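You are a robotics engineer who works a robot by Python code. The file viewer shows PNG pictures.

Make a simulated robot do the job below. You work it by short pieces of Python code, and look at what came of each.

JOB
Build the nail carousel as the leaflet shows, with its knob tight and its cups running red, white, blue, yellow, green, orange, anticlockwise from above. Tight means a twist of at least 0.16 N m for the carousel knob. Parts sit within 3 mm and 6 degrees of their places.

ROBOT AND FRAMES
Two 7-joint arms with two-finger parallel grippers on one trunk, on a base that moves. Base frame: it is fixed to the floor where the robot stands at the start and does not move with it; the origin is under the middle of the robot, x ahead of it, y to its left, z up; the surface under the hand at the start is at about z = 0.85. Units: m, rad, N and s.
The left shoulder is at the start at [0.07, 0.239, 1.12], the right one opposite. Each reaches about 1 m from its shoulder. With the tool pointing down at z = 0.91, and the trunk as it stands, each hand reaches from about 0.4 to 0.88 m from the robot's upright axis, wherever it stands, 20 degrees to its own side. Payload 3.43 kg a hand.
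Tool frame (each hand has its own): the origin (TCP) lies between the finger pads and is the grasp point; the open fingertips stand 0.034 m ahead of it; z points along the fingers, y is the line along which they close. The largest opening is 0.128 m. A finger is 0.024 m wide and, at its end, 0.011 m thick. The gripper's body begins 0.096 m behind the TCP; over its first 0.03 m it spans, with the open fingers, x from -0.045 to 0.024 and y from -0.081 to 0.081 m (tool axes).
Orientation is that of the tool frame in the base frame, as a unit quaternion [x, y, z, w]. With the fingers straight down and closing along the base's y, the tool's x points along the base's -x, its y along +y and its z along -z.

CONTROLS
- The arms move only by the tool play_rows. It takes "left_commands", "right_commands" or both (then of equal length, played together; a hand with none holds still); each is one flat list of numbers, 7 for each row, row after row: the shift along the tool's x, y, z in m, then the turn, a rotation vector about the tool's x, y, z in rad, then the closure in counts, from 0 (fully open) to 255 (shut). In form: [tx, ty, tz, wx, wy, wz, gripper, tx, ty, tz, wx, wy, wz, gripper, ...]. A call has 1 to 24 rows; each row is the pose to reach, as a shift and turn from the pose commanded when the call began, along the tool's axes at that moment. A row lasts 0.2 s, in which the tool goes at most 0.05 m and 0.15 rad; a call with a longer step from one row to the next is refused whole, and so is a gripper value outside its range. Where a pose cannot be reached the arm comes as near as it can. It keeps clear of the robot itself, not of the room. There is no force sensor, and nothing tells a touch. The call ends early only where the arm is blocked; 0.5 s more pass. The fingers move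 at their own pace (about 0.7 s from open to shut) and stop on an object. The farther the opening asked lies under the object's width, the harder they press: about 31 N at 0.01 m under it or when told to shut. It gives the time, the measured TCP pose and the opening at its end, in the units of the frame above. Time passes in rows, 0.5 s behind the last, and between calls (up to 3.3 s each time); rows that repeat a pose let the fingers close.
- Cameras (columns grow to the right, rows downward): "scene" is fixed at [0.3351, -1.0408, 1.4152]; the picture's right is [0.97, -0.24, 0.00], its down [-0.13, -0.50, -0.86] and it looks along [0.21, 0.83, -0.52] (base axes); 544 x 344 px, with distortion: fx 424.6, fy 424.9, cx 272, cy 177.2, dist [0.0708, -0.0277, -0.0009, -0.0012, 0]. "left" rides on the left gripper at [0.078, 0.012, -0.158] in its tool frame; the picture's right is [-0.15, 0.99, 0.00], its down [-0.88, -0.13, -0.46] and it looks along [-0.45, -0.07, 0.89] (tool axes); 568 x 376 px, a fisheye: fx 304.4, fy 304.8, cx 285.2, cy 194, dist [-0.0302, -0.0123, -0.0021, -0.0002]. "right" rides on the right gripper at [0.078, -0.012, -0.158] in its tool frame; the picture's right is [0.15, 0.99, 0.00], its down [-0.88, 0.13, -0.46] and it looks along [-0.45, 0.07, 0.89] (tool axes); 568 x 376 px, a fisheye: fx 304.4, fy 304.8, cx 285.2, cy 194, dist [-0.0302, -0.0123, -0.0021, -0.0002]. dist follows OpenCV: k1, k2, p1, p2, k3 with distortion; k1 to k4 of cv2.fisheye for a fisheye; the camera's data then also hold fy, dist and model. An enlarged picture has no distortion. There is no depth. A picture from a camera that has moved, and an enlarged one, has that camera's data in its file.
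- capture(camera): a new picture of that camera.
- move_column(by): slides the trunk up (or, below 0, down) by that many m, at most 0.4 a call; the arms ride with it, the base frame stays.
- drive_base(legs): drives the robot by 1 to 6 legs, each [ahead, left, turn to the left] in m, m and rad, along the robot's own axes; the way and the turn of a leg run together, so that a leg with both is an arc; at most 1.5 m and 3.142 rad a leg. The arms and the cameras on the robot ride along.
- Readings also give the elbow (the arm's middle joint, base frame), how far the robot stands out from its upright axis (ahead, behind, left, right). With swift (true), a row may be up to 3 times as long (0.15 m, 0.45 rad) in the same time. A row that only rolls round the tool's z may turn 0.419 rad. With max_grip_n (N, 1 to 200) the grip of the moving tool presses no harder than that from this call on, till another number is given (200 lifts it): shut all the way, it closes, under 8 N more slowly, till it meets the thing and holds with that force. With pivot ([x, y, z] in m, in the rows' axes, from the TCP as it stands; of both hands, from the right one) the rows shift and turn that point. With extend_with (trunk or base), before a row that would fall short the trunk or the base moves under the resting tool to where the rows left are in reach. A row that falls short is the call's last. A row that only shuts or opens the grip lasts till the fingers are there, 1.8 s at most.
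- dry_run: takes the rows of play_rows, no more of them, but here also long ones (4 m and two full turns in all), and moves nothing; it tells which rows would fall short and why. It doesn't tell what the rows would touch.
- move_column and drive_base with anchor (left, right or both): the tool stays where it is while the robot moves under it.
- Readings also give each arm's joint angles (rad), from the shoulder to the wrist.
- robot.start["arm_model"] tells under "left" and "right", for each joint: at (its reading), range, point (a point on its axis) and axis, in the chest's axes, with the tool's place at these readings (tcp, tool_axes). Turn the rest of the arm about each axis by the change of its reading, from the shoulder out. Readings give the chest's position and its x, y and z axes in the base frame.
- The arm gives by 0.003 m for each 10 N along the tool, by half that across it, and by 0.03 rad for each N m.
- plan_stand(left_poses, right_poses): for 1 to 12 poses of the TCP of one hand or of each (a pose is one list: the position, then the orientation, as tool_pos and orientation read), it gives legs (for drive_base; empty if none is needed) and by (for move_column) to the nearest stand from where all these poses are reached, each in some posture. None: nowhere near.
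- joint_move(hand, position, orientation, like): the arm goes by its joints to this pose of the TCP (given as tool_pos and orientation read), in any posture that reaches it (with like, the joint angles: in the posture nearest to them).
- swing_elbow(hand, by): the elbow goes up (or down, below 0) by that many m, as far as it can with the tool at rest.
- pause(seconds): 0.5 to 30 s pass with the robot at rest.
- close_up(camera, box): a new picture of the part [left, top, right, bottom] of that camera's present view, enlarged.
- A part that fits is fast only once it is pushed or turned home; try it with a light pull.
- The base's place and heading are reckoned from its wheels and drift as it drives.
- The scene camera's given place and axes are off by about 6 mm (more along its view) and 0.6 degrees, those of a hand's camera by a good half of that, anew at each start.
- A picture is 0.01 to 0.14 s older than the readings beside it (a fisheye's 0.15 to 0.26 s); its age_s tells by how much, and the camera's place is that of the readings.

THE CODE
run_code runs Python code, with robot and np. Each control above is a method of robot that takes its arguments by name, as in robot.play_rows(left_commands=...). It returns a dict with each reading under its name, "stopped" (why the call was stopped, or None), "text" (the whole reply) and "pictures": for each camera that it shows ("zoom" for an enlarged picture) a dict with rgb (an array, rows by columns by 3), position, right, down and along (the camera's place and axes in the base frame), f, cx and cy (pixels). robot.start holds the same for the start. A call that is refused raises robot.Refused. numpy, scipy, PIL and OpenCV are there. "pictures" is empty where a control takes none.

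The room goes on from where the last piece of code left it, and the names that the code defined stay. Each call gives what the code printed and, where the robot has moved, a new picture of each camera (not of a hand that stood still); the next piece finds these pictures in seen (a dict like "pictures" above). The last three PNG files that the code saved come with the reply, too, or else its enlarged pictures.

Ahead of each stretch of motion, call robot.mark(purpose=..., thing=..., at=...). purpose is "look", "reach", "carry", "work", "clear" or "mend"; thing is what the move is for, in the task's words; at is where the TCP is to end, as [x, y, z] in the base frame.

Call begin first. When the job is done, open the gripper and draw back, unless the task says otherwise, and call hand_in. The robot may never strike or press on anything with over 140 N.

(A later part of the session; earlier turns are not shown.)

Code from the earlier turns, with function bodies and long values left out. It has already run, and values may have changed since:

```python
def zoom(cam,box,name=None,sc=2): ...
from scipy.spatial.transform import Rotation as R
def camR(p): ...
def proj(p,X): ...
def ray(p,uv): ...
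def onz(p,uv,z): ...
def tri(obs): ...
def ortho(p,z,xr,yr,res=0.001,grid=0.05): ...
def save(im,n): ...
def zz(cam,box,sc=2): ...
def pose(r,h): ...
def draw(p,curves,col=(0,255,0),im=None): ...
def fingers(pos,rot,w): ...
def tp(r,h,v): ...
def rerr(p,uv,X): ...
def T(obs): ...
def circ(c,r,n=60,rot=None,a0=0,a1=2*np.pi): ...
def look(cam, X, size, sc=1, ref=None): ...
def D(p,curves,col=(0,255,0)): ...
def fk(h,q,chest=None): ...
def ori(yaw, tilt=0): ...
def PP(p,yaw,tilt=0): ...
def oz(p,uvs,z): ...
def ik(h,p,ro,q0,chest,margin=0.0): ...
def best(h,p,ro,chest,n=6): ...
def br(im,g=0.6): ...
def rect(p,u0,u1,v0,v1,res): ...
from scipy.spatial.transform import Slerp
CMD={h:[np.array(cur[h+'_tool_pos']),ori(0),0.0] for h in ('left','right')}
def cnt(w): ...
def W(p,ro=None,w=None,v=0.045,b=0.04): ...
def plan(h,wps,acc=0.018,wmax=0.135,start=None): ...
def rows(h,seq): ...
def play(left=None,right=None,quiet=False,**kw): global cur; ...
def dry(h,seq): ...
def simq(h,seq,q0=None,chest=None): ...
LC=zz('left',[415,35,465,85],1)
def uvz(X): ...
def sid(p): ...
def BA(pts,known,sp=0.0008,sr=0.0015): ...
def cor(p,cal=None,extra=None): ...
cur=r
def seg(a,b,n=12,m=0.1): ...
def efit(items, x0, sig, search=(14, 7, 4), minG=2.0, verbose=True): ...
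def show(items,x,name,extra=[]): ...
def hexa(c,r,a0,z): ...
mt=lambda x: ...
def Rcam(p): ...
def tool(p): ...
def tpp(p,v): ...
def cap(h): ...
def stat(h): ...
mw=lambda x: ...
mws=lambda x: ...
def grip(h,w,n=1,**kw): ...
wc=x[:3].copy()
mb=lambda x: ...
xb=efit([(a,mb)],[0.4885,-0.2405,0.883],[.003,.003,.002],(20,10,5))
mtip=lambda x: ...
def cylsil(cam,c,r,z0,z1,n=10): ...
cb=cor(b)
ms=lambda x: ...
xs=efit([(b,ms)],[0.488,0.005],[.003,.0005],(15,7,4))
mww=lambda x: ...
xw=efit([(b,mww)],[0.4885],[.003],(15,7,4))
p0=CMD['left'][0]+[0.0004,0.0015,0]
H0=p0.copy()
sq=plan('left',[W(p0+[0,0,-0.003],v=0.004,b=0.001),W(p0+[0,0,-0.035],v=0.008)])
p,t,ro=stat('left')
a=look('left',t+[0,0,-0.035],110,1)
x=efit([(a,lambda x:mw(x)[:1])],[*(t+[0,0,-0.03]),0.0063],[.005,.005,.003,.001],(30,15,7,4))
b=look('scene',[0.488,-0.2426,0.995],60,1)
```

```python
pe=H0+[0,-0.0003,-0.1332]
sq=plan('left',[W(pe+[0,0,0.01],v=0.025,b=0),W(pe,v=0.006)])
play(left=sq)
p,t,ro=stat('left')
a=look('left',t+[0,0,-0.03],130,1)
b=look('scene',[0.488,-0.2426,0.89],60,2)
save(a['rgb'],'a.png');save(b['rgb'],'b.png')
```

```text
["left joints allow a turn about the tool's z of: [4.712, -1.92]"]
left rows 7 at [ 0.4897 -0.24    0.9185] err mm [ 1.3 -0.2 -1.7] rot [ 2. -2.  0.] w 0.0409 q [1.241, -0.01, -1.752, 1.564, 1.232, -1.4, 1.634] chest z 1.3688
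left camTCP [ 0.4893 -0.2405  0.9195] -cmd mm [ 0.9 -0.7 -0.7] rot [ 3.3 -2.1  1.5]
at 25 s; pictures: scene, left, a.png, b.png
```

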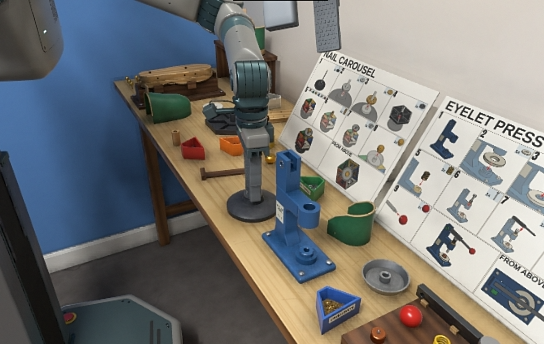

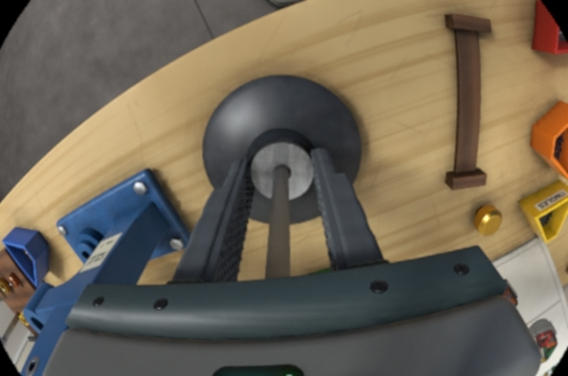

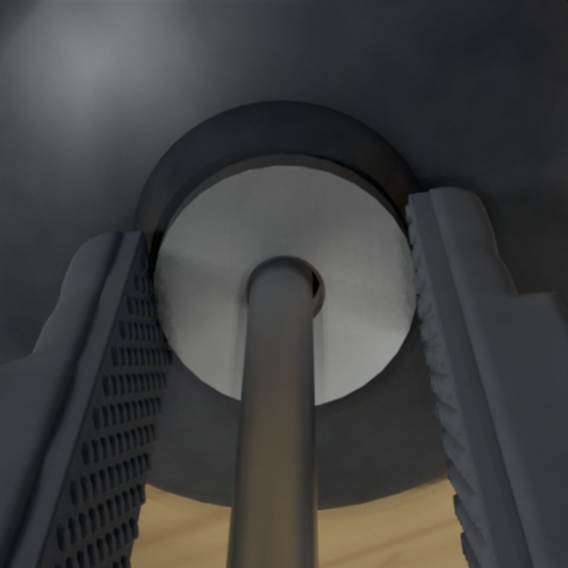

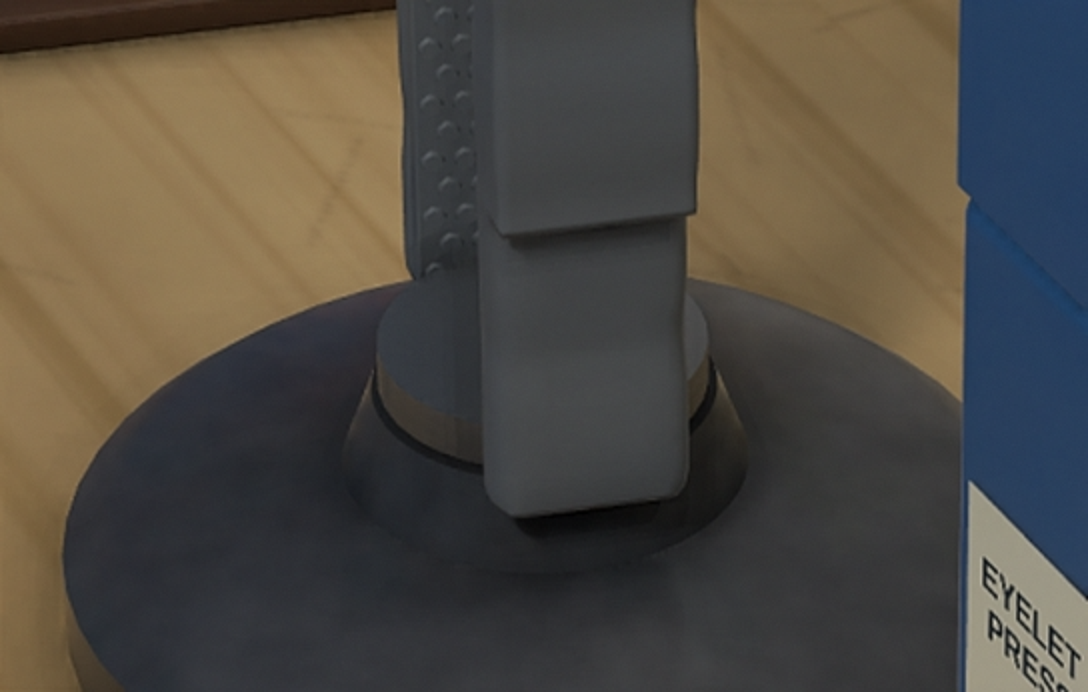

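```python
SPL=np.array([pe[0],pe[1]]); print('left cmd at spindle',pe)
RACE=oz(LC,(260,326),0.856)+[0,0.002,0]; print(RACE)
robot.mark(purpose='clear',thing='washer',at=[pe[0],pe[1],1.08])
grip('left',0.058,quiet=True); print(cur['left_grip_width'])
sq=plan('left',[W([pe[0],pe[1],1.10],ori(0),b=0.035),W([RACE[0],RACE[1],1.07],ori(90),b=0.06),W([RACE[0],RACE[1],0.925],ori(90))])
dry('left',sq)
for (q,e,el),s_ in list(zip(simq('left',sq),sq))[::3]: print(s_[0].round(3),q.round(2),round(e,3),uvz(el).round(2))
```

```text
left cmd at spindle [ 0.4884 -0.2398  0.9202]
[0.4094 0.6485 0.856 ]
0.0581
left 29 every row is in reach
[ 0.488 -0.24   0.929] [ 1.25 -0.01 -1.74  1.57  1.25 -1.41  1.63] 0.0 [ 0.49 -0.03  1.23]
[ 0.488 -0.24   1.042] [ 1.4   0.01 -1.62  1.68  1.4  -1.54  1.68] 0.0 [ 0.5  -0.03  1.3 ]
[ 0.48  -0.15   1.097] [ 1.47  0.22 -1.56  1.93  1.48 -1.6   1.87] 0.0 [0.53 0.06 1.33]
[ 0.469 -0.017  1.092] [ 1.45  0.54 -1.55  2.17  1.46 -1.59  2.02] 0.0 [0.52 0.2  1.32]
[0.457 0.116 1.088] [ 1.43  0.89 -1.54  2.28  1.45 -1.57  2.02] 0.0 [0.46 0.34 1.33]
[0.445 0.25  1.083] [ 1.41  1.23 -1.54  2.26  1.45 -1.51  1.9 ] 0.0 [0.37 0.44 1.34]
[0.433 0.383 1.079] [ 1.39  1.48 -1.54  2.1   1.48 -1.45  1.73] 0.0 [0.28 0.5  1.36]
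[0.421 0.516 1.074] [ 1.39  1.61 -1.55  1.82  1.53 -1.41  1.56] 0.0 [0.23 0.52 1.37]
[0.41  0.641 1.046] [ 1.35  1.6  -1.6   1.45  1.61 -1.32  1.41] 0.0 [0.23 0.52 1.36]
[0.409 0.648 0.934] [ 1.18  1.49 -1.74  1.3   1.7  -1.03  1.35] 0.0 [0.27 0.5  1.34]
at 26 s; pictures: scene, left
```

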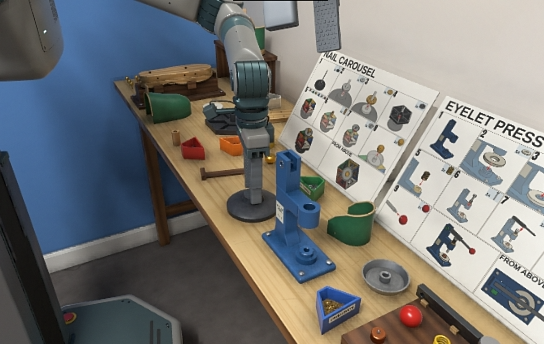

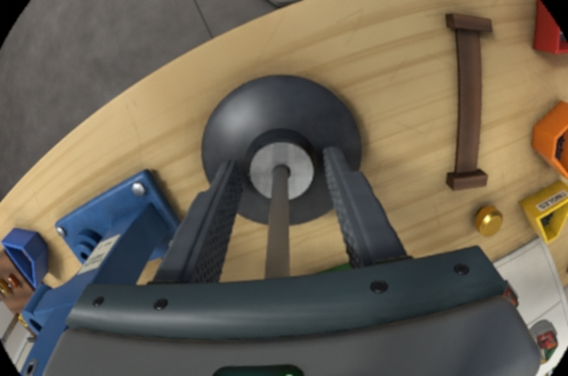

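```python
play(left=plan('left',[W([pe[0],pe[1],1.065],ori(0))]),quiet=True)
sq=plan('left',[W([pe[0]-0.005,pe[1]+0.07,1.085],ori(6),b=0.035,v=0.049),W([RACE[0],RACE[1],1.06],ori(90),b=0.06,v=0.049),W([RACE[0],RACE[1],0.925],ori(90))],acc=0.025)
print(len(sq))
_plan=plan
import inspect
def plan(h,wps,acc=0.02,wmax=0.14,start=None,vtop=0.049):
    p0,r0,g0=start or CMD[h]
    P=[p0];Rr=[r0];Gp=[g0];Vv=[];B=[0]
    for w in wps:
        P.append(w['p']);Rr.append(Rr[-1] if w['r'] is None else w['r']);Gp.append(Gp[-1] if w['w'] is None else cnt(w['w']));Vv.append(w['v']);B.append(w['b'])
    n=len(wps); P=np.array(P); L=np.linalg.norm(np.diff(P,axis=0),axis=1)
    t=np.linspace(0,n,n*200+1); lin=lambda A,t:np.array([np.interp(t,np.arange(n+1),A[:,k]) for k in range(A.shape[1])]).T
    X=lin(P,t); Q=Slerp(np.arange(n+1),R.concatenate(Rr))(t); G=np.interp(t,np.arange(n+1),Gp)
    for i in range(1,n):
        d=min(B[i],L[i-1]*0.5,L[i]*0.5)
        if d<1e-5: continue
        t0=i-d/L[i-1]; t1=i+d/L[i]; m=(t>=t0)&(t<=t1)
        u=np.where(t[m]<i,0.5*(t[m]-t0)/(i-t0),0.5+0.5*(t[m]-i)/(t1-i))[:,None]
        a,c_=lin(P,np.array([t0,t1])); X[m]=(1-u)**2*a+2*u*(1-u)*P[i]+u**2*c_
    dp=np.linalg.norm(np.diff(X,axis=0),axis=1); dr=(Q[1:]*Q[:-1].inv()).magnitude()
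    ds=np.maximum(np.maximum(dp,dr*vtop/wmax),1e-7)
    vm=np.array(Vv)[np.minimum(t[:-1].astype(int),n-1)]
    v=np.minimum(vtop,vm*ds/np.maximum(dp,1e-9)); v=np.r_[0,np.minimum(v[1:],v[:-1]),0]
    for i in range(len(ds)): v[i+1]=min(v[i+1],np.sqrt(v[i]**2+2*acc*ds[i]))
    for i in range(len(ds)-1,-1,-1): v[i]=min(v[i],np.sqrt(v[i+1]**2+2*acc*ds[i]))
    tt=np.r_[0,np.cumsum(2*ds/np.maximum(v[1:]+v[:-1],1e-9))]
    N=max(1,int(np.ceil(tt[-1]))); idx=np.interp(np.linspace(0,tt[-1],N+1)[1:],tt,t)
    Xs=np.array([np.interp(idx,t,X[:,k]) for k in range(3)]).T; Qs=Slerp(np.arange(n+1),R.concatenate(Rr))(np.clip(idx,0,n)); Gs=np.interp(idx,t,G)
    return [(Xs[i],Qs[i],Gs[i]) for i in range(N)]
def W(p,ro=None,w=None,v=0.049,b=0.04): return dict(p=np.array(p,float),r=ro,w=w,v=v,b=b)
sq=plan('left',[W([pe[0]-0.005,pe[1]+0.07,1.085],ori(6),b=0.035),W([RACE[0],RACE[1],1.06],ori(90),b=0.06),W([RACE[0],RACE[1],0.925],ori(90))])
print(len(sq))
robot.mark(purpose='reach',thing='ball race',at=[RACE[0],RACE[1],0.884])
play(left=sq)
p,t,ro=stat('left')
a=look('left',RACE,120,2)
mr=lambda x:[circ([x[0],x[1],x[2]],0.021),circ([x[0],x[1],x[2]],x[3],30)]
x=efit([(a,mr)],[*RACE,0.0063],[.005,.005,.003,.001],(60,30,15,7,4)); show([(a,mr)],x,'a.png',fingers(t,ro,cur['left_grip_width'])); print(x[:3]-t)
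```

```text
25
24
["left joints allow a turn about the tool's z of: [4.363, -1.571]"]
left rows 24 at [0.41   0.6463 0.9243] err mm [ 0.6 -2.2 -0.7] rot [-0. -3.  1.] w 0.0581 q [1.157, 1.485, -1.726, 1.307, 1.696, -1.011, 1.36] chest z 1.369
left camTCP [0.409  0.6467 0.9256] -cmd mm [-0.4 -1.8  0.6] rot [-0.4 -0.7  3.2]
fit [0.4076 0.6504 0.8539 0.0064] n 92 inl 1.0 med 0.19
[-0.0014  0.0038 -0.0717]
at 34 s; pictures: scene, left, a.png
```

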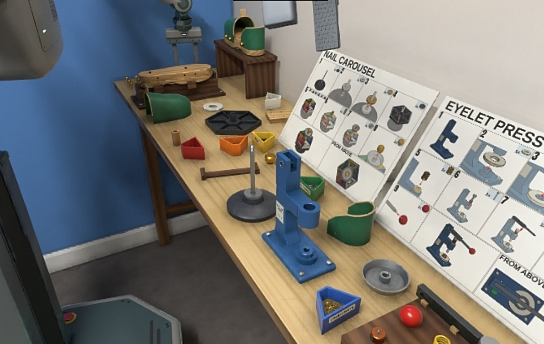

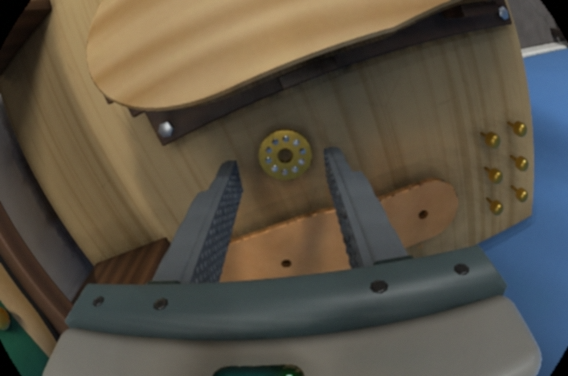

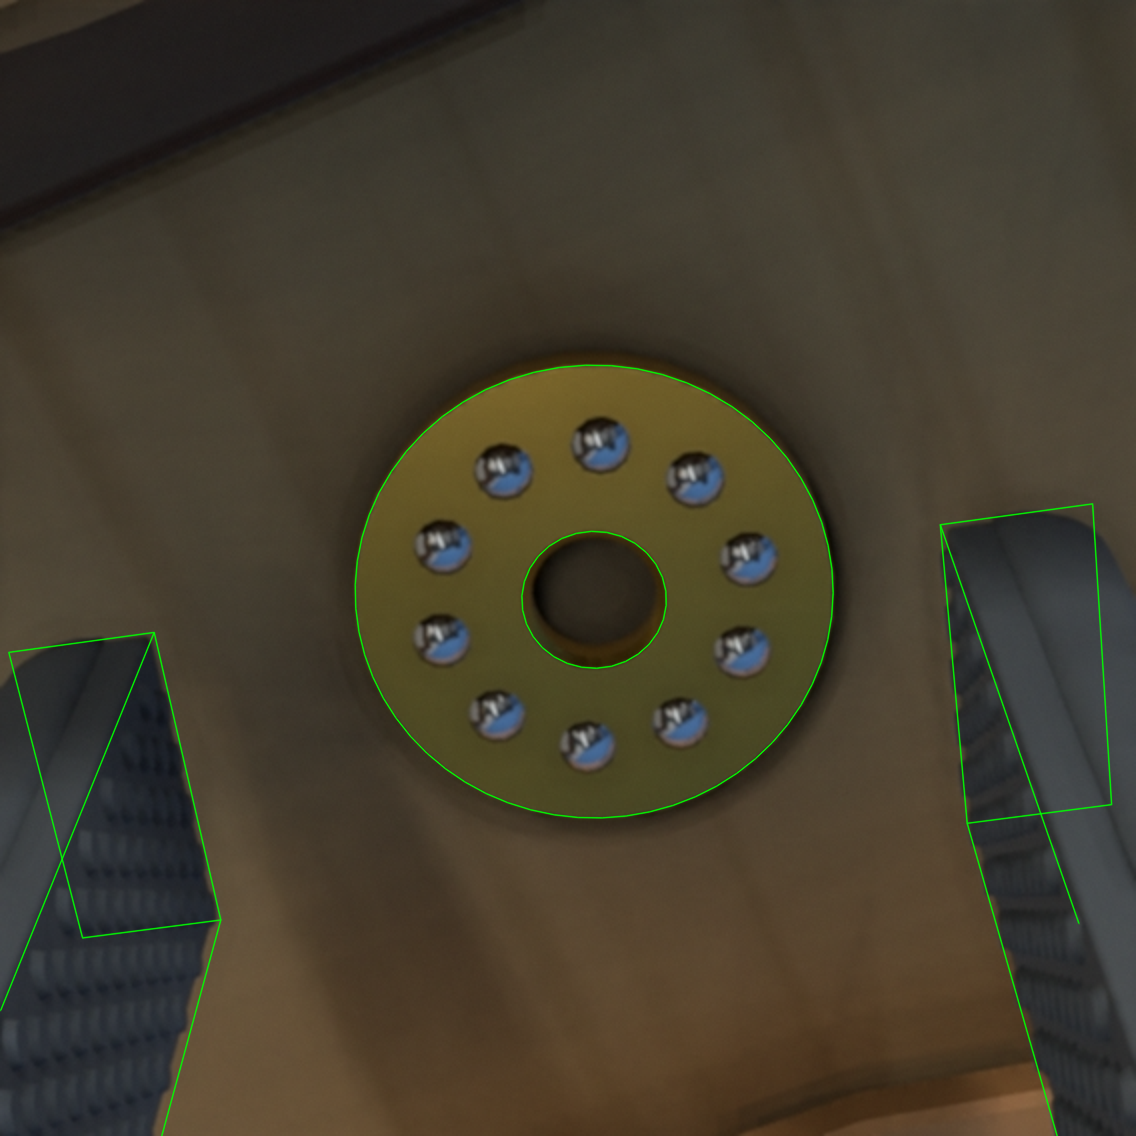

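```python
p0=CMD['left'][0]+[-0.0014,0.0038,-0.0418]
sq=plan('left',[W(p0+[0,0,0.01],b=0.005),W(p0,v=0.012)])
play(left=sq+[(p0,ori(90),255)],max_grip_n=20)
p,t,ro=stat('left')
a=look('left',t+[0,0,-0.03],90)
x=efit([(a,mr)],[*(t+[0,0,-0.03]),0.0063],[.005,.005,.003,.001],(15,7,4)); show([(a,mr)],x,'a.png',fingers(t,ro,cur['left_grip_width']))
print('in tool',ro.inv().apply(x[:3]-t))
```

```text
["left joints allow a turn about the tool's z of: [4.189, -1.571]"]
left rows 5 at [0.4099 0.6494 0.8846] err mm [ 1.9 -2.9  1.4] rot [0. 0. 0.] w 0.0409 q [1.077, 1.424, -1.745, 1.218, 1.756, -0.923, 1.309] chest z 1.369
left camTCP [0.4083 0.6513 0.8846] -cmd mm [ 0.3 -1.   1.4] rot [1.7 0.9 1.1]
fit [0.4083 0.6513 0.8537 0.0064] n 92 inl 0.93 med 0.13
in tool [ 0.     -0.0001  0.0309]
at 36 s; pictures: scene, left, a.png
```

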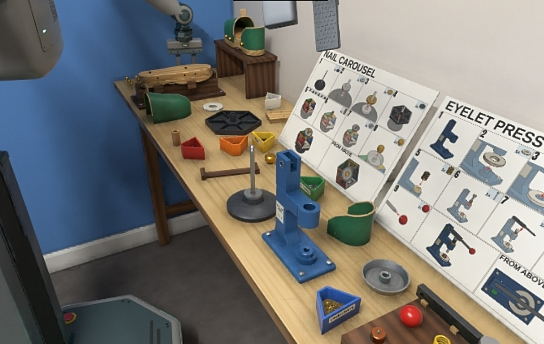

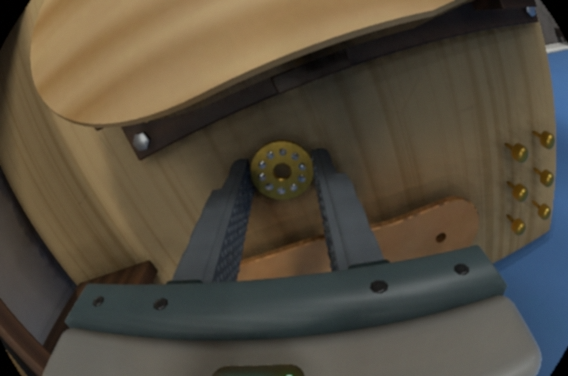

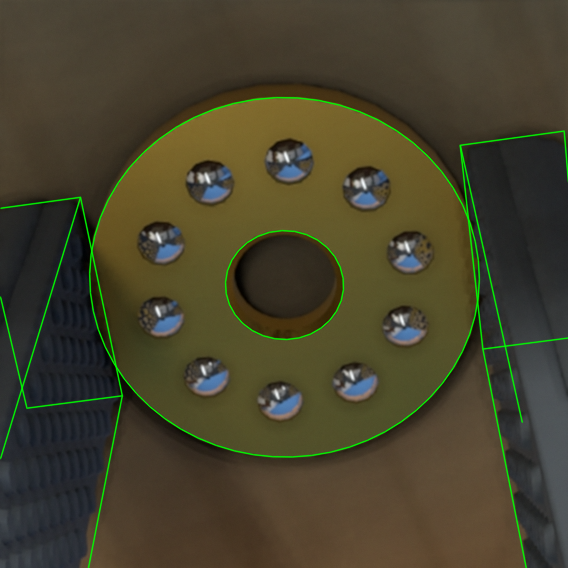

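```python
robot.mark(purpose='carry',thing='ball race',at=[SPL[0],SPL[1],0.926])
play(left=plan('left',[W(p0+[0,0,0.02],v=0.02,b=0),W(p0+[0,0,0.13])]),quiet=True)
print(cur['left_grip_width'])
assert cur['left_grip_width']>0.038
tg=np.array([SPL[0]+0.0004,SPL[1],1.054])
sq=plan('left',[W(p0+[0.005,-0.05,0.17],ori(85),b=0.04),W(tg+[0,0,0.03],ori(0),b=0.025),W(tg,v=0.015)]); print(len(sq))
play(left=sq)
def heldfit(h,model,x0,sig,size=130,search=(15,7,4),dz=-0.04):
    p,t,ro=stat(h)
    a=look(h,t+[0,0,dz],size,2)
    x=efit([(a,model)],np.r_[t+ro.apply(x0[:3]),x0[3:]],sig,search); print('in tool',ro.inv().apply(x[:3]-t))
    return a,x,t,ro
a,x,t,ro=heldfit('left',mr,[0,0,0.0309,0.0064],[.002,.002,.002,.001])
save(D(a,mr(x)),'a.png')
b=look('scene',[0.488,-0.2426,1.01],50,2); save(b['rgb'],'b.png')
```

```text
0.0409
23
["left joints allow a turn about the tool's z of: [4.712, -1.396]"]
left rows 23 at [ 0.4905 -0.2407  1.0514] err mm [ 1.7 -0.9 -2.6] rot [ 4. -4.  0.] w 0.0409 q [1.436, 0.003, -1.621, 1.696, 1.424, -1.541, 1.698] chest z 1.3653
left camTCP [ 0.4896 -0.2406  1.0525] -cmd mm [ 0.8 -0.8 -1.5] rot [ 6.1 -2.8  0.4]
fit [ 0.4896 -0.2406  1.0213  0.0063] n 84 inl 0.85 med 0.35
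in tool [-0.     -0.0002  0.0312]
at 43 s; pictures: scene, left, a.png, b.png
```

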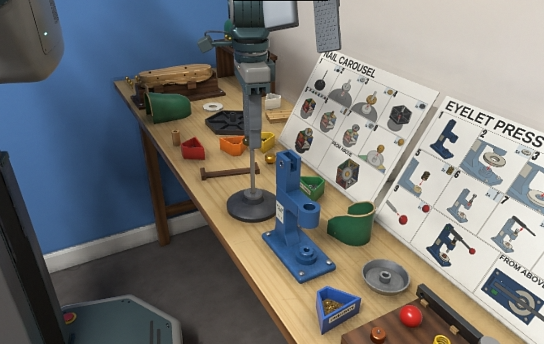

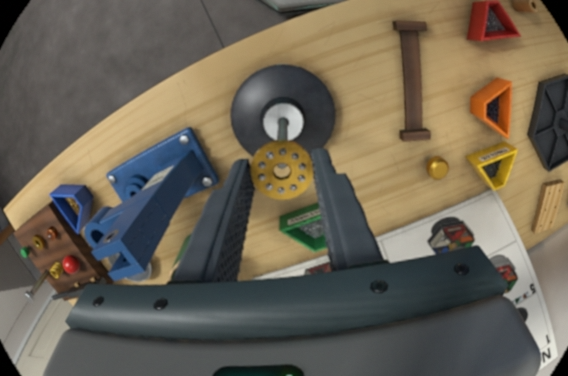

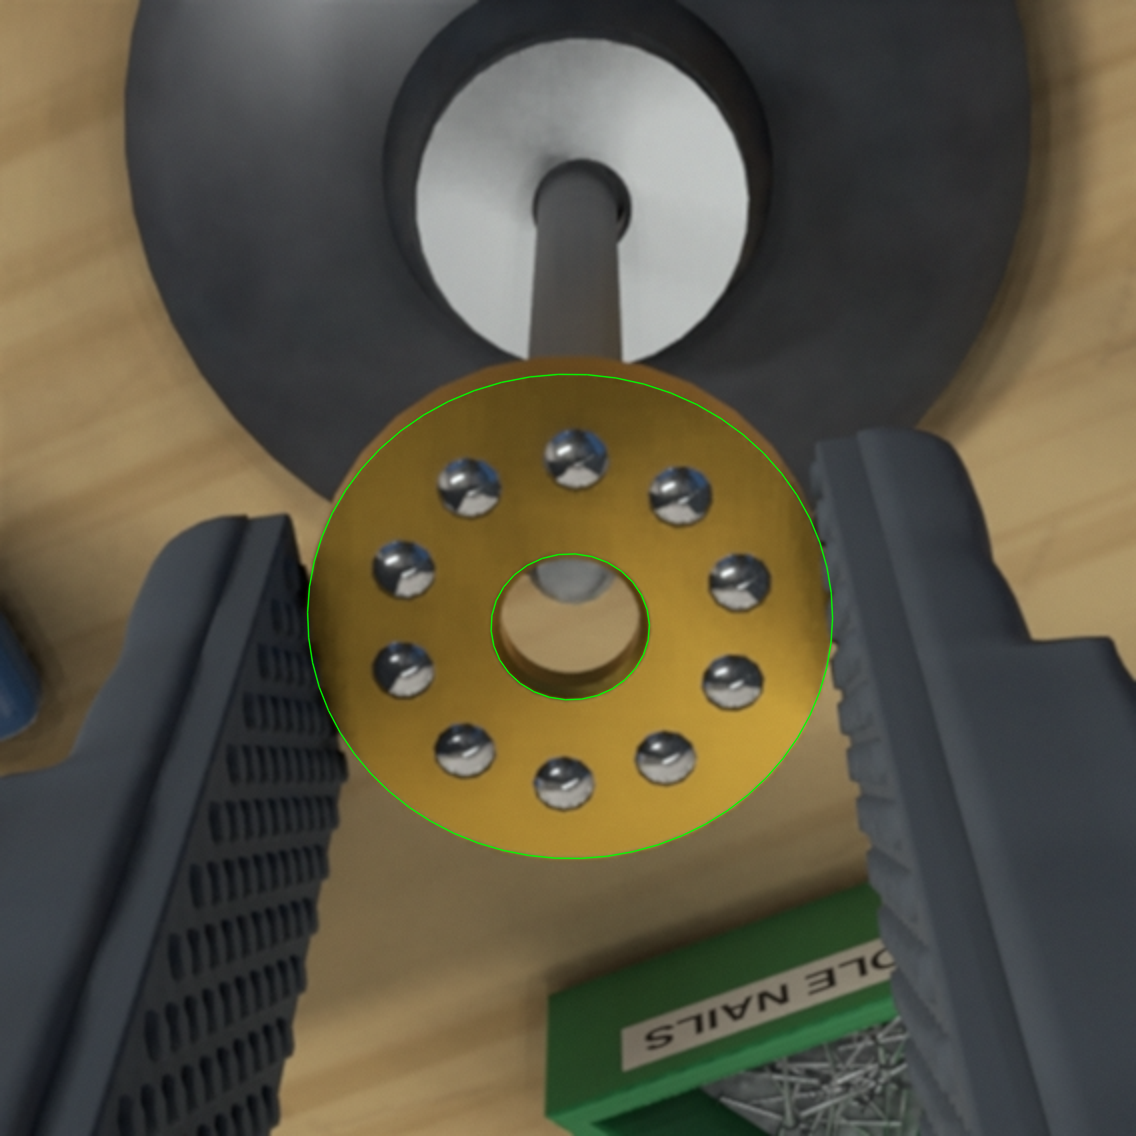

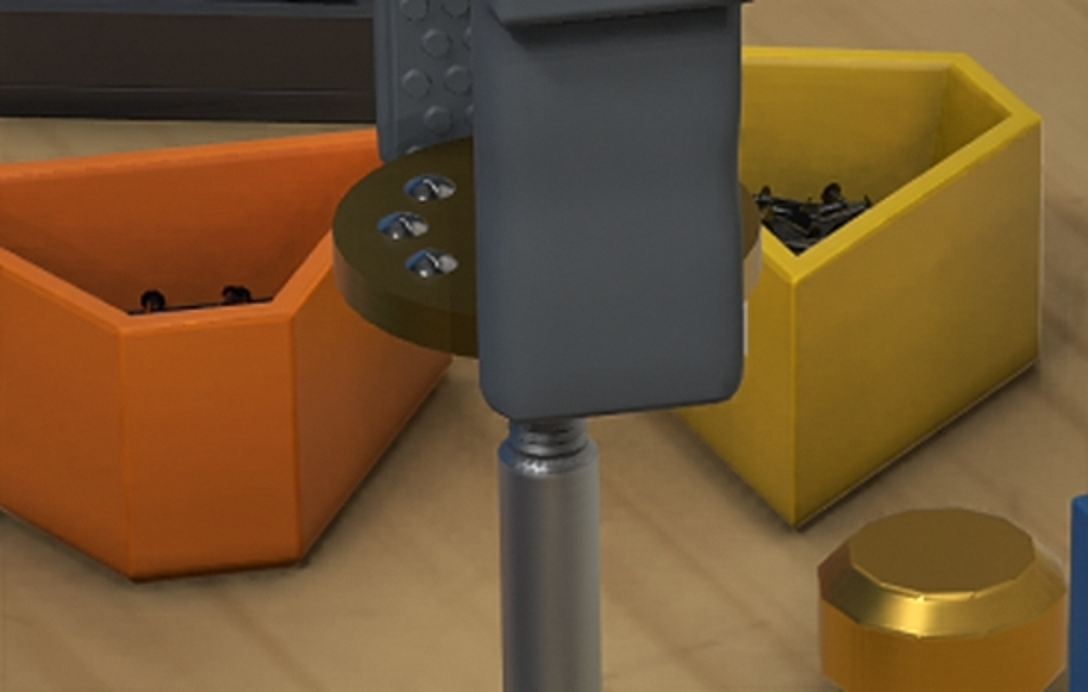

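```python
mb=lambda x:[circ([x[0],x[1],x[2]],0.0209,50,a0=np.radians(50),a1=np.radians(310))]
xb=efit([(a,mb)],[x[0],x[1],0.889],[.003,.003,.002],(20,10,5)); print(xb-x[:3])
dz=x[2]-0.005-xb[2]; print(dz)
dz=float(np.clip(dz,0.1255,0.1285))
H0=CMD['left'][0]+[-0.0003,0,0]; pe=H0+[0,0,-dz]
sq=plan('left',[W(H0+[0,0,-0.003],v=0.004,b=0.001),W(H0+[0,0,-0.03],v=0.008,b=0),W(pe+[0,0,0.01],v=0.025,b=0),W(pe,v=0.006)])
play(left=sq)
p,t,ro=stat('left')
a=look('left',t+[0,0,-0.03],130,1)
b=look('scene',[0.488,-0.2426,0.89],60,2)
save(a['rgb'],'a.png');save(b['rgb'],'b.png')
```

```text
fit [ 0.4887 -0.2395  0.8903] n 51 inl 1.0 med 0.24
[-0.001   0.0011 -0.131 ]
0.1260289033829881
["left joints allow a turn about the tool's z of: [4.712, -1.745]"]
left rows 11 at [ 0.4897 -0.2413  0.9275] err mm [ 1.2 -1.5 -0.5] rot [ 4. -2.  0.] w 0.0409 q [1.258, -0.01, -1.747, 1.574, 1.246, -1.408, 1.639] chest z 1.3671
left camTCP [ 0.4897 -0.2417  0.9288] -cmd mm [ 1.2 -1.9  0.8] rot [ 4.5 -3.1 -0.5]
at 46 s; pictures: scene, left, a.png, b.png
```

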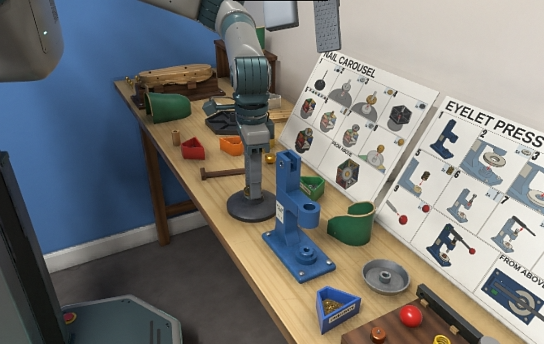

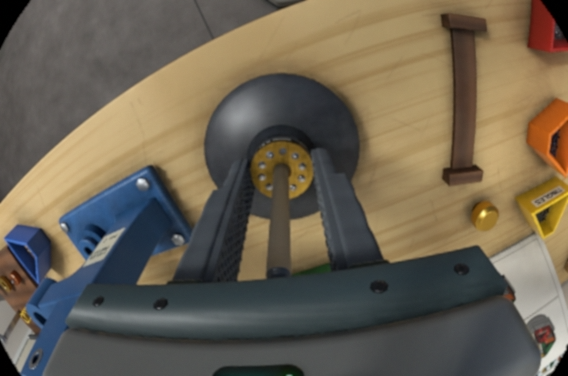

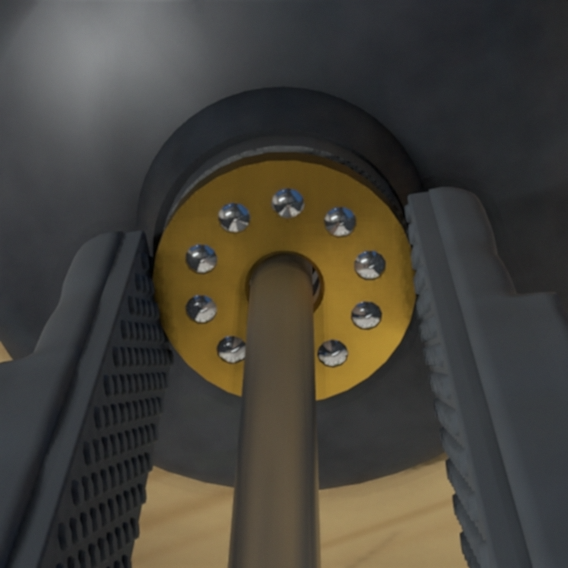

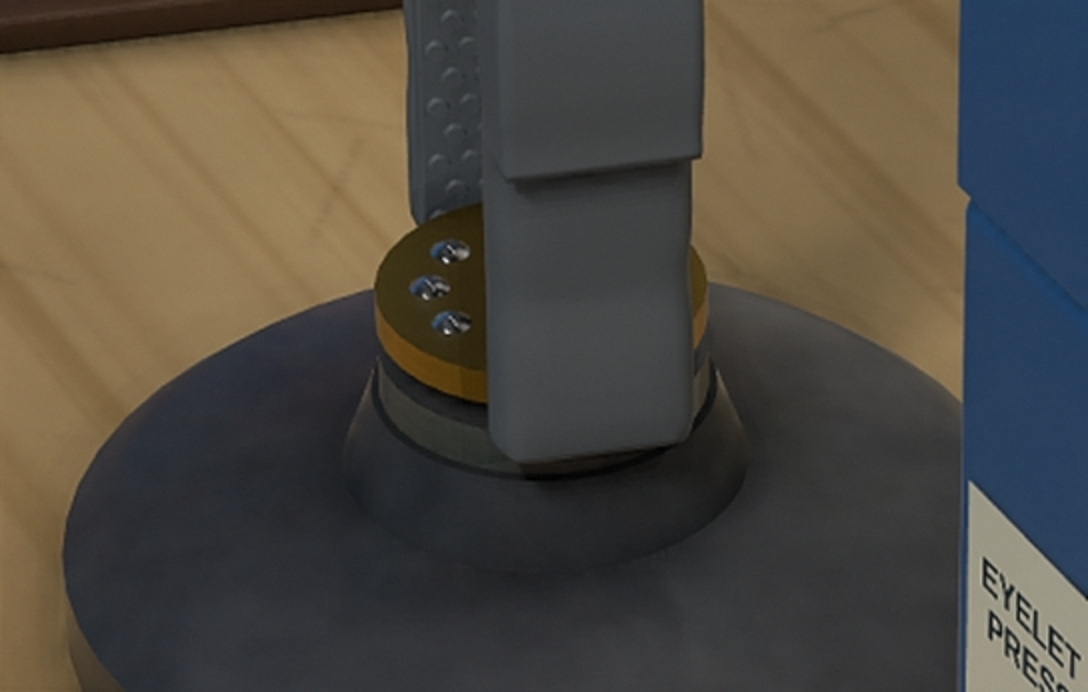

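```python
pe=CMD['left'][0]+[0,0,-0.0024]
play(left=[(pe,ori(0),255),(pe,ori(0),cnt(0.052))],quiet=True); print(cur['left_grip_width'])
robot.mark(purpose='clear',thing='ball race',at=[pe[0],pe[1],1.07])
TR=np.array([0.5203,0.234,0.889])
sq=plan('left',[W([pe[0],pe[1],1.09],ori(0),b=0.03),W([TR[0],TR[1],1.02],ori(0),0.042,b=0.06),W([TR[0],TR[1],0.945])]); print(len(sq))
assert cur['left_grip_width']>0.048
play(left=sq[:5],quiet=True) if False else None
robot.mark(purpose='reach',thing='tray',at=[TR[0],TR[1],0.901])
play(left=sq)
p,t,ro=stat('left')
a=look('left',[TR[0],TR[1],0.87],240,2); save(a['rgb'],'a.png')
b=look('scene',[0.488,-0.2426,0.89],50,2); save(b['rgb'],'b.png')
```

```text
0.0518
17
["left joints allow a turn about the tool's z of: [4.014, -2.094]"]
left rows 17 at [0.5212 0.2346 0.9457] err mm [0.9 0.6 0.7] rot [ 0. -6.  0.] w 0.0424 q [1.276, 1.025, -1.705, 1.934, 1.272, -1.265, 0.963] chest z 1.3687
left camTCP [0.5211 0.2354 0.9457] -cmd mm [0.8 1.4 0.7] rot [ 2.1 -5.5 -0.3]
at 51 s; pictures: scene, left, a.png, b.png
```

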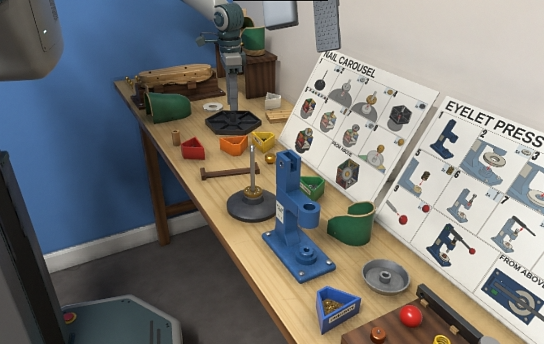

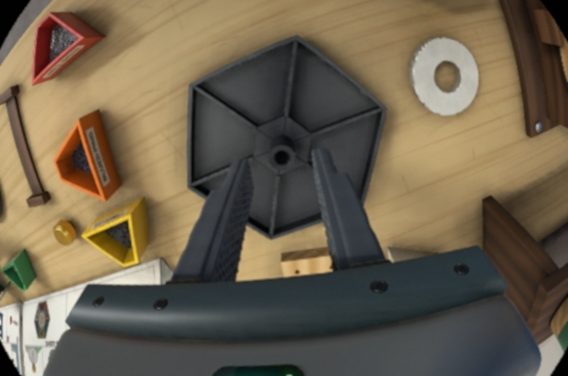

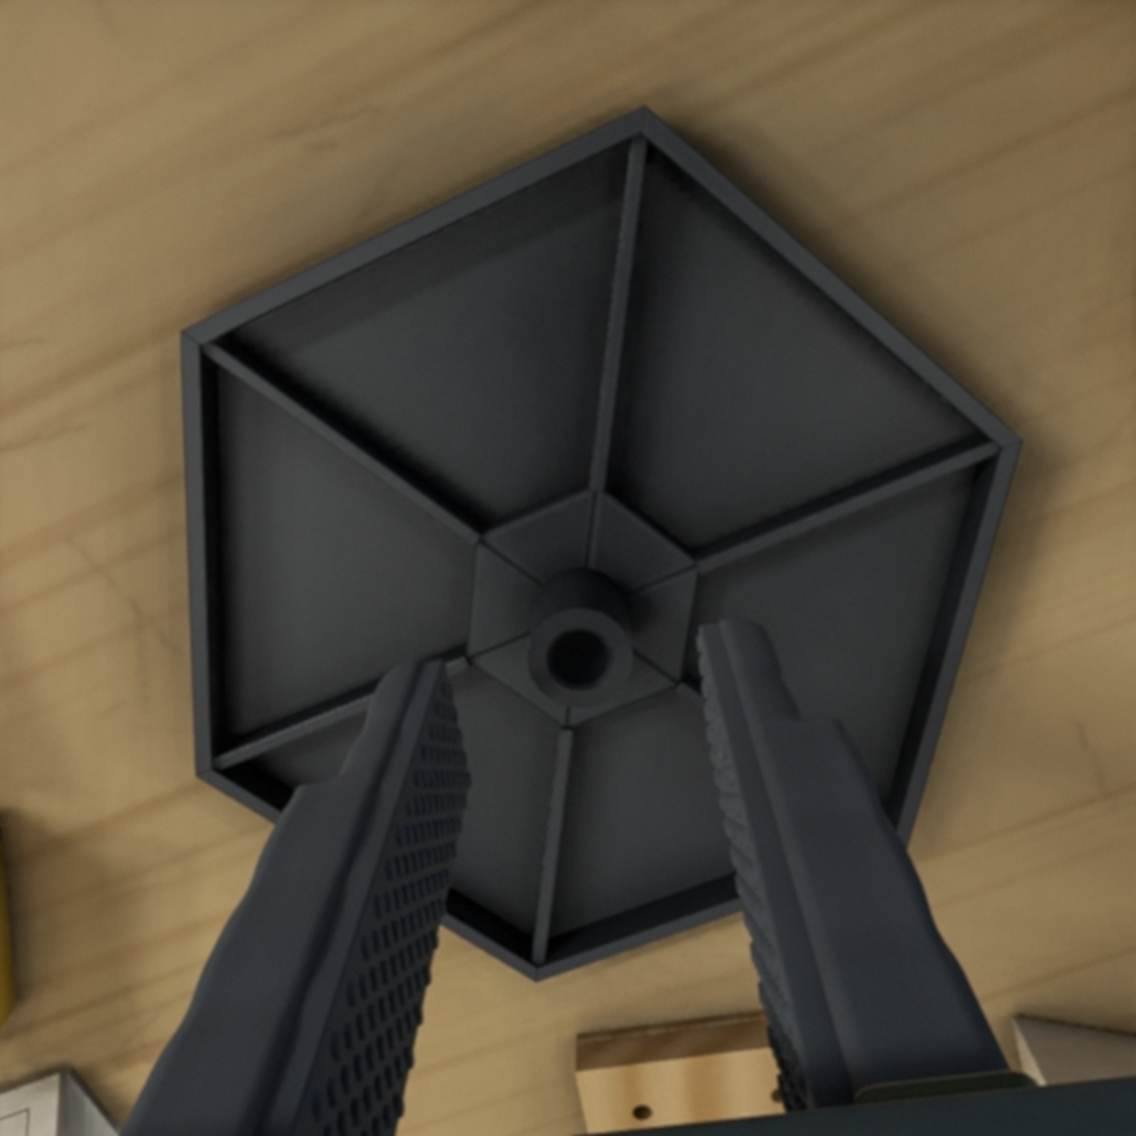

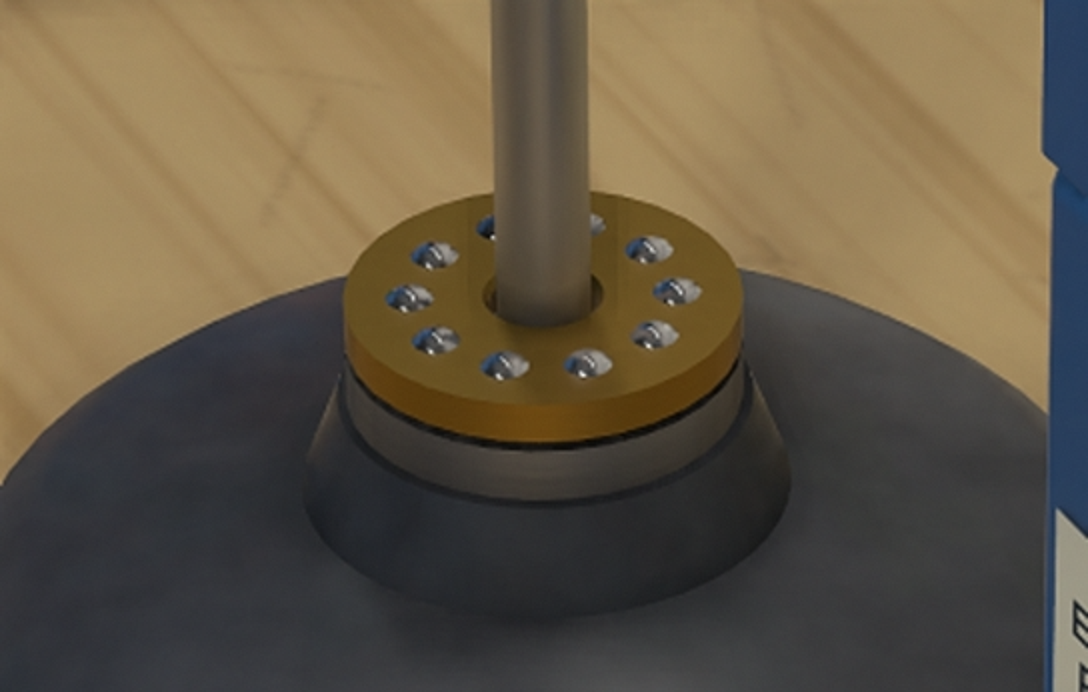

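```python
At=a
for z in (0.863,0.865):
    o=oz(a,[(644,106),(1023,442),(539,982),(196,772),(182,332)],z); i_=oz(a,[(641,135),(1000,446),(539,960),(214,764),(203,346)],z)
    c=(o[0]+o[2]+o[1]+o[3])/4; print(z,c,np.linalg.norm(o-c,axis=1),np.linalg.norm(i_-c,axis=1),np.degrees(np.arctan2(*(o-c)[:,1::-1].T)))
for z in (0.858,0.861,0.864):
    o=oz(a,[(597,490),(697,566),(680,684),(567,727),(466,660),(481,540)],z); c=o.mean(0); print('plateau',c,np.linalg.norm(o-c,axis=1).mean())
h2=look('left',[0.521,0.235,0.88],70,1); h2['rgb']=br(h2['rgb'],0.6)
mh=lambda x:[circ([x[0],x[1],0.888],x[2],40),circ([x[0],x[1],0.888],x[3],30)]
x=efit([(h2,mh)],[*oz(a,(580,657),0.888)[:2],0.010,0.0058],[.002,.002,.001,.001],(10,6,4),minG=0.7); show([(h2,mh)],x,'a.png')
print(x[:2]-t[:2],t)
```

```text
0.863 [0.5219 0.2353 0.863 ] [0.0932 0.0932 0.0935 0.0931 0.0933] [0.0888 0.0889 0.087  0.0884 0.089 ] [ 164.9659  104.4266  -14.9722  -75.7797 -135.1357]
0.865 [0.5213 0.2354 0.865 ] [0.0924 0.0924 0.0927 0.0923 0.0925] [0.088  0.0881 0.0863 0.0877 0.0882] [ 164.9659  104.4266  -14.9722  -75.7797 -135.1357]
plateau [0.5226 0.2349 0.858 ] 0.026528870109966397
plateau [0.5216 0.2351 0.861 ] 0.02620098027138895
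plateau [0.5206 0.2353 0.864 ] 0.02587309043281148
fit [0.5213 0.235  0.01   0.0055] n 68 inl 0.78 med 0.62
[ 0.0003 -0.0004] [0.5211 0.2354 0.9457]
at 51 s; pictures: a.png
```

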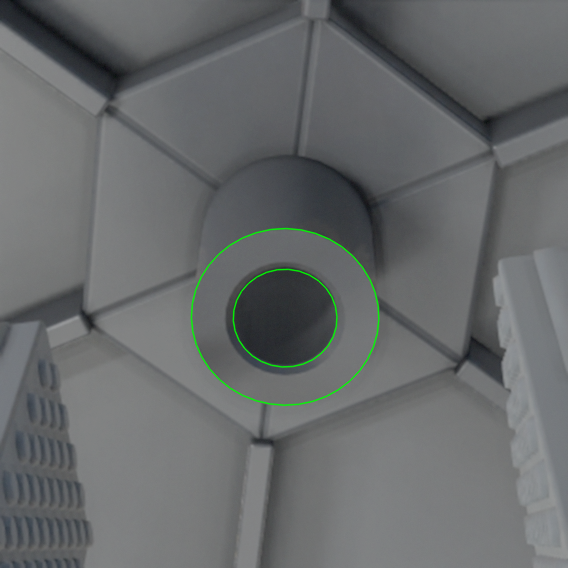

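```python
p0=CMD['left'][0]+[0.0003,-0.0004,-0.0447]
sq=plan('left',[W(p0+[0,0,0.01],b=0.005),W(p0,v=0.012)])
play(left=sq+[(p0,ori(0),255)],max_grip_n=30)
p,t,ro=stat('left')
h2=look('left',t+[0,0,-0.013],70,1); h2['rgb']=br(h2['rgb'],0.6)
mh=lambda x:[circ(x[:3],0.010,40),circ(x[:3],0.0055,30)]
x=efit([(h2,mh)],t+[0,0,-0.013],[.002,.002,.001],(10,6,4),minG=0.7); show([(h2,mh)],x,'a.png'); print('in tool',ro.inv().apply(x[:3]-t))
```

```text
["left joints allow a turn about the tool's z of: [4.014, -2.094]"]
left rows 5 at [0.5219 0.2336 0.9016] err mm [1.3 0.  1.3] rot [ 2. -4. -2.] w 0.0189 q [1.201, 0.988, -1.717, 1.868, 1.218, -1.201, 0.958] chest z 1.3687
left camTCP [0.5216 0.2325 0.9006] -cmd mm [ 1.  -1.1  0.3] rot [ 2.1 -3.3 -2.8]
fit [0.5213 0.2324 0.8876] n 69 inl 0.58 med 1.44
in tool [ 0.0003 -0.0001  0.013 ]
at 53 s; pictures: scene, left, a.png
```

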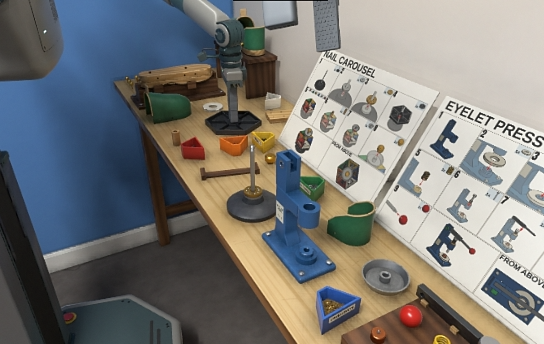

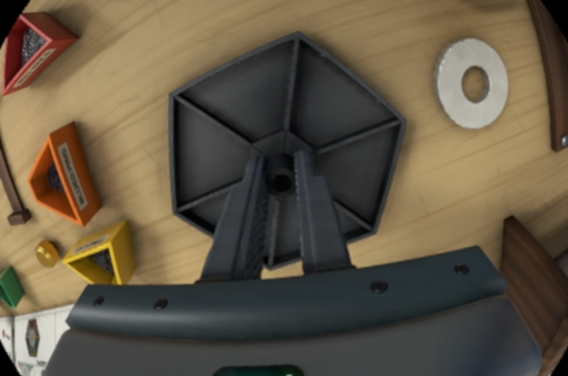

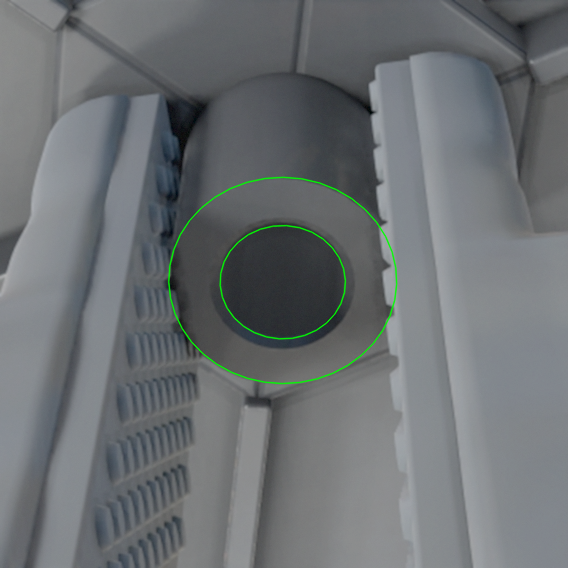

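```python
robot.mark(purpose='carry',thing='tray',at=[0.4888,-0.2398,0.948])
tg=np.array([0.4888,-0.2398,1.070])
sq=plan('left',[W(p0+[0,0,0.015],v=0.015,b=0),W(p0+[0,0,0.11],b=0.05),W([0.495,-0.08,1.10],b=0.06),W(tg+[0,0,0.028],b=0.022,v=0.04),W(tg,v=0.012)]); print(len(sq))
play(left=sq)
p,t,ro=stat('left')
h2=look('left',t+[0,0,-0.013],70,1); h2['rgb']=br(h2['rgb'],0.6)
x=efit([(h2,mh)],t+[0,0,-0.013],[.002,.002,.001],(10,6,4),minG=0.7); print('in tool',ro.inv().apply(x[:3]-t))
b=look('scene',[0.488,-0.2426,1.0],125,2); save(b['rgb'],'b.png')
a=look('left',t+[0,0,-0.04],330,2); save(a['rgb'],'a.png')
```

```text
18
["left joints allow a turn about the tool's z of: [4.712, -1.396]"]
left rows 18 at [ 0.4882 -0.2409  1.0702] err mm [-0.6 -1.1  0.2] rot [ 2. -4.  0.] w 0.0189 q [1.466, 0.005, -1.604, 1.71, 1.456, -1.553, 1.705] chest z 1.3638
left camTCP [ 0.4894 -0.2414  1.0707] -cmd mm [ 0.6 -1.6  0.7] rot [ 2.5 -4.4 -2.2]
fit [ 0.4892 -0.2415  1.0575] n 69 inl 0.57 med 1.08
in tool [ 0.0002 -0.0001  0.0132]
at 57 s; pictures: scene, left, b.png, a.png
```

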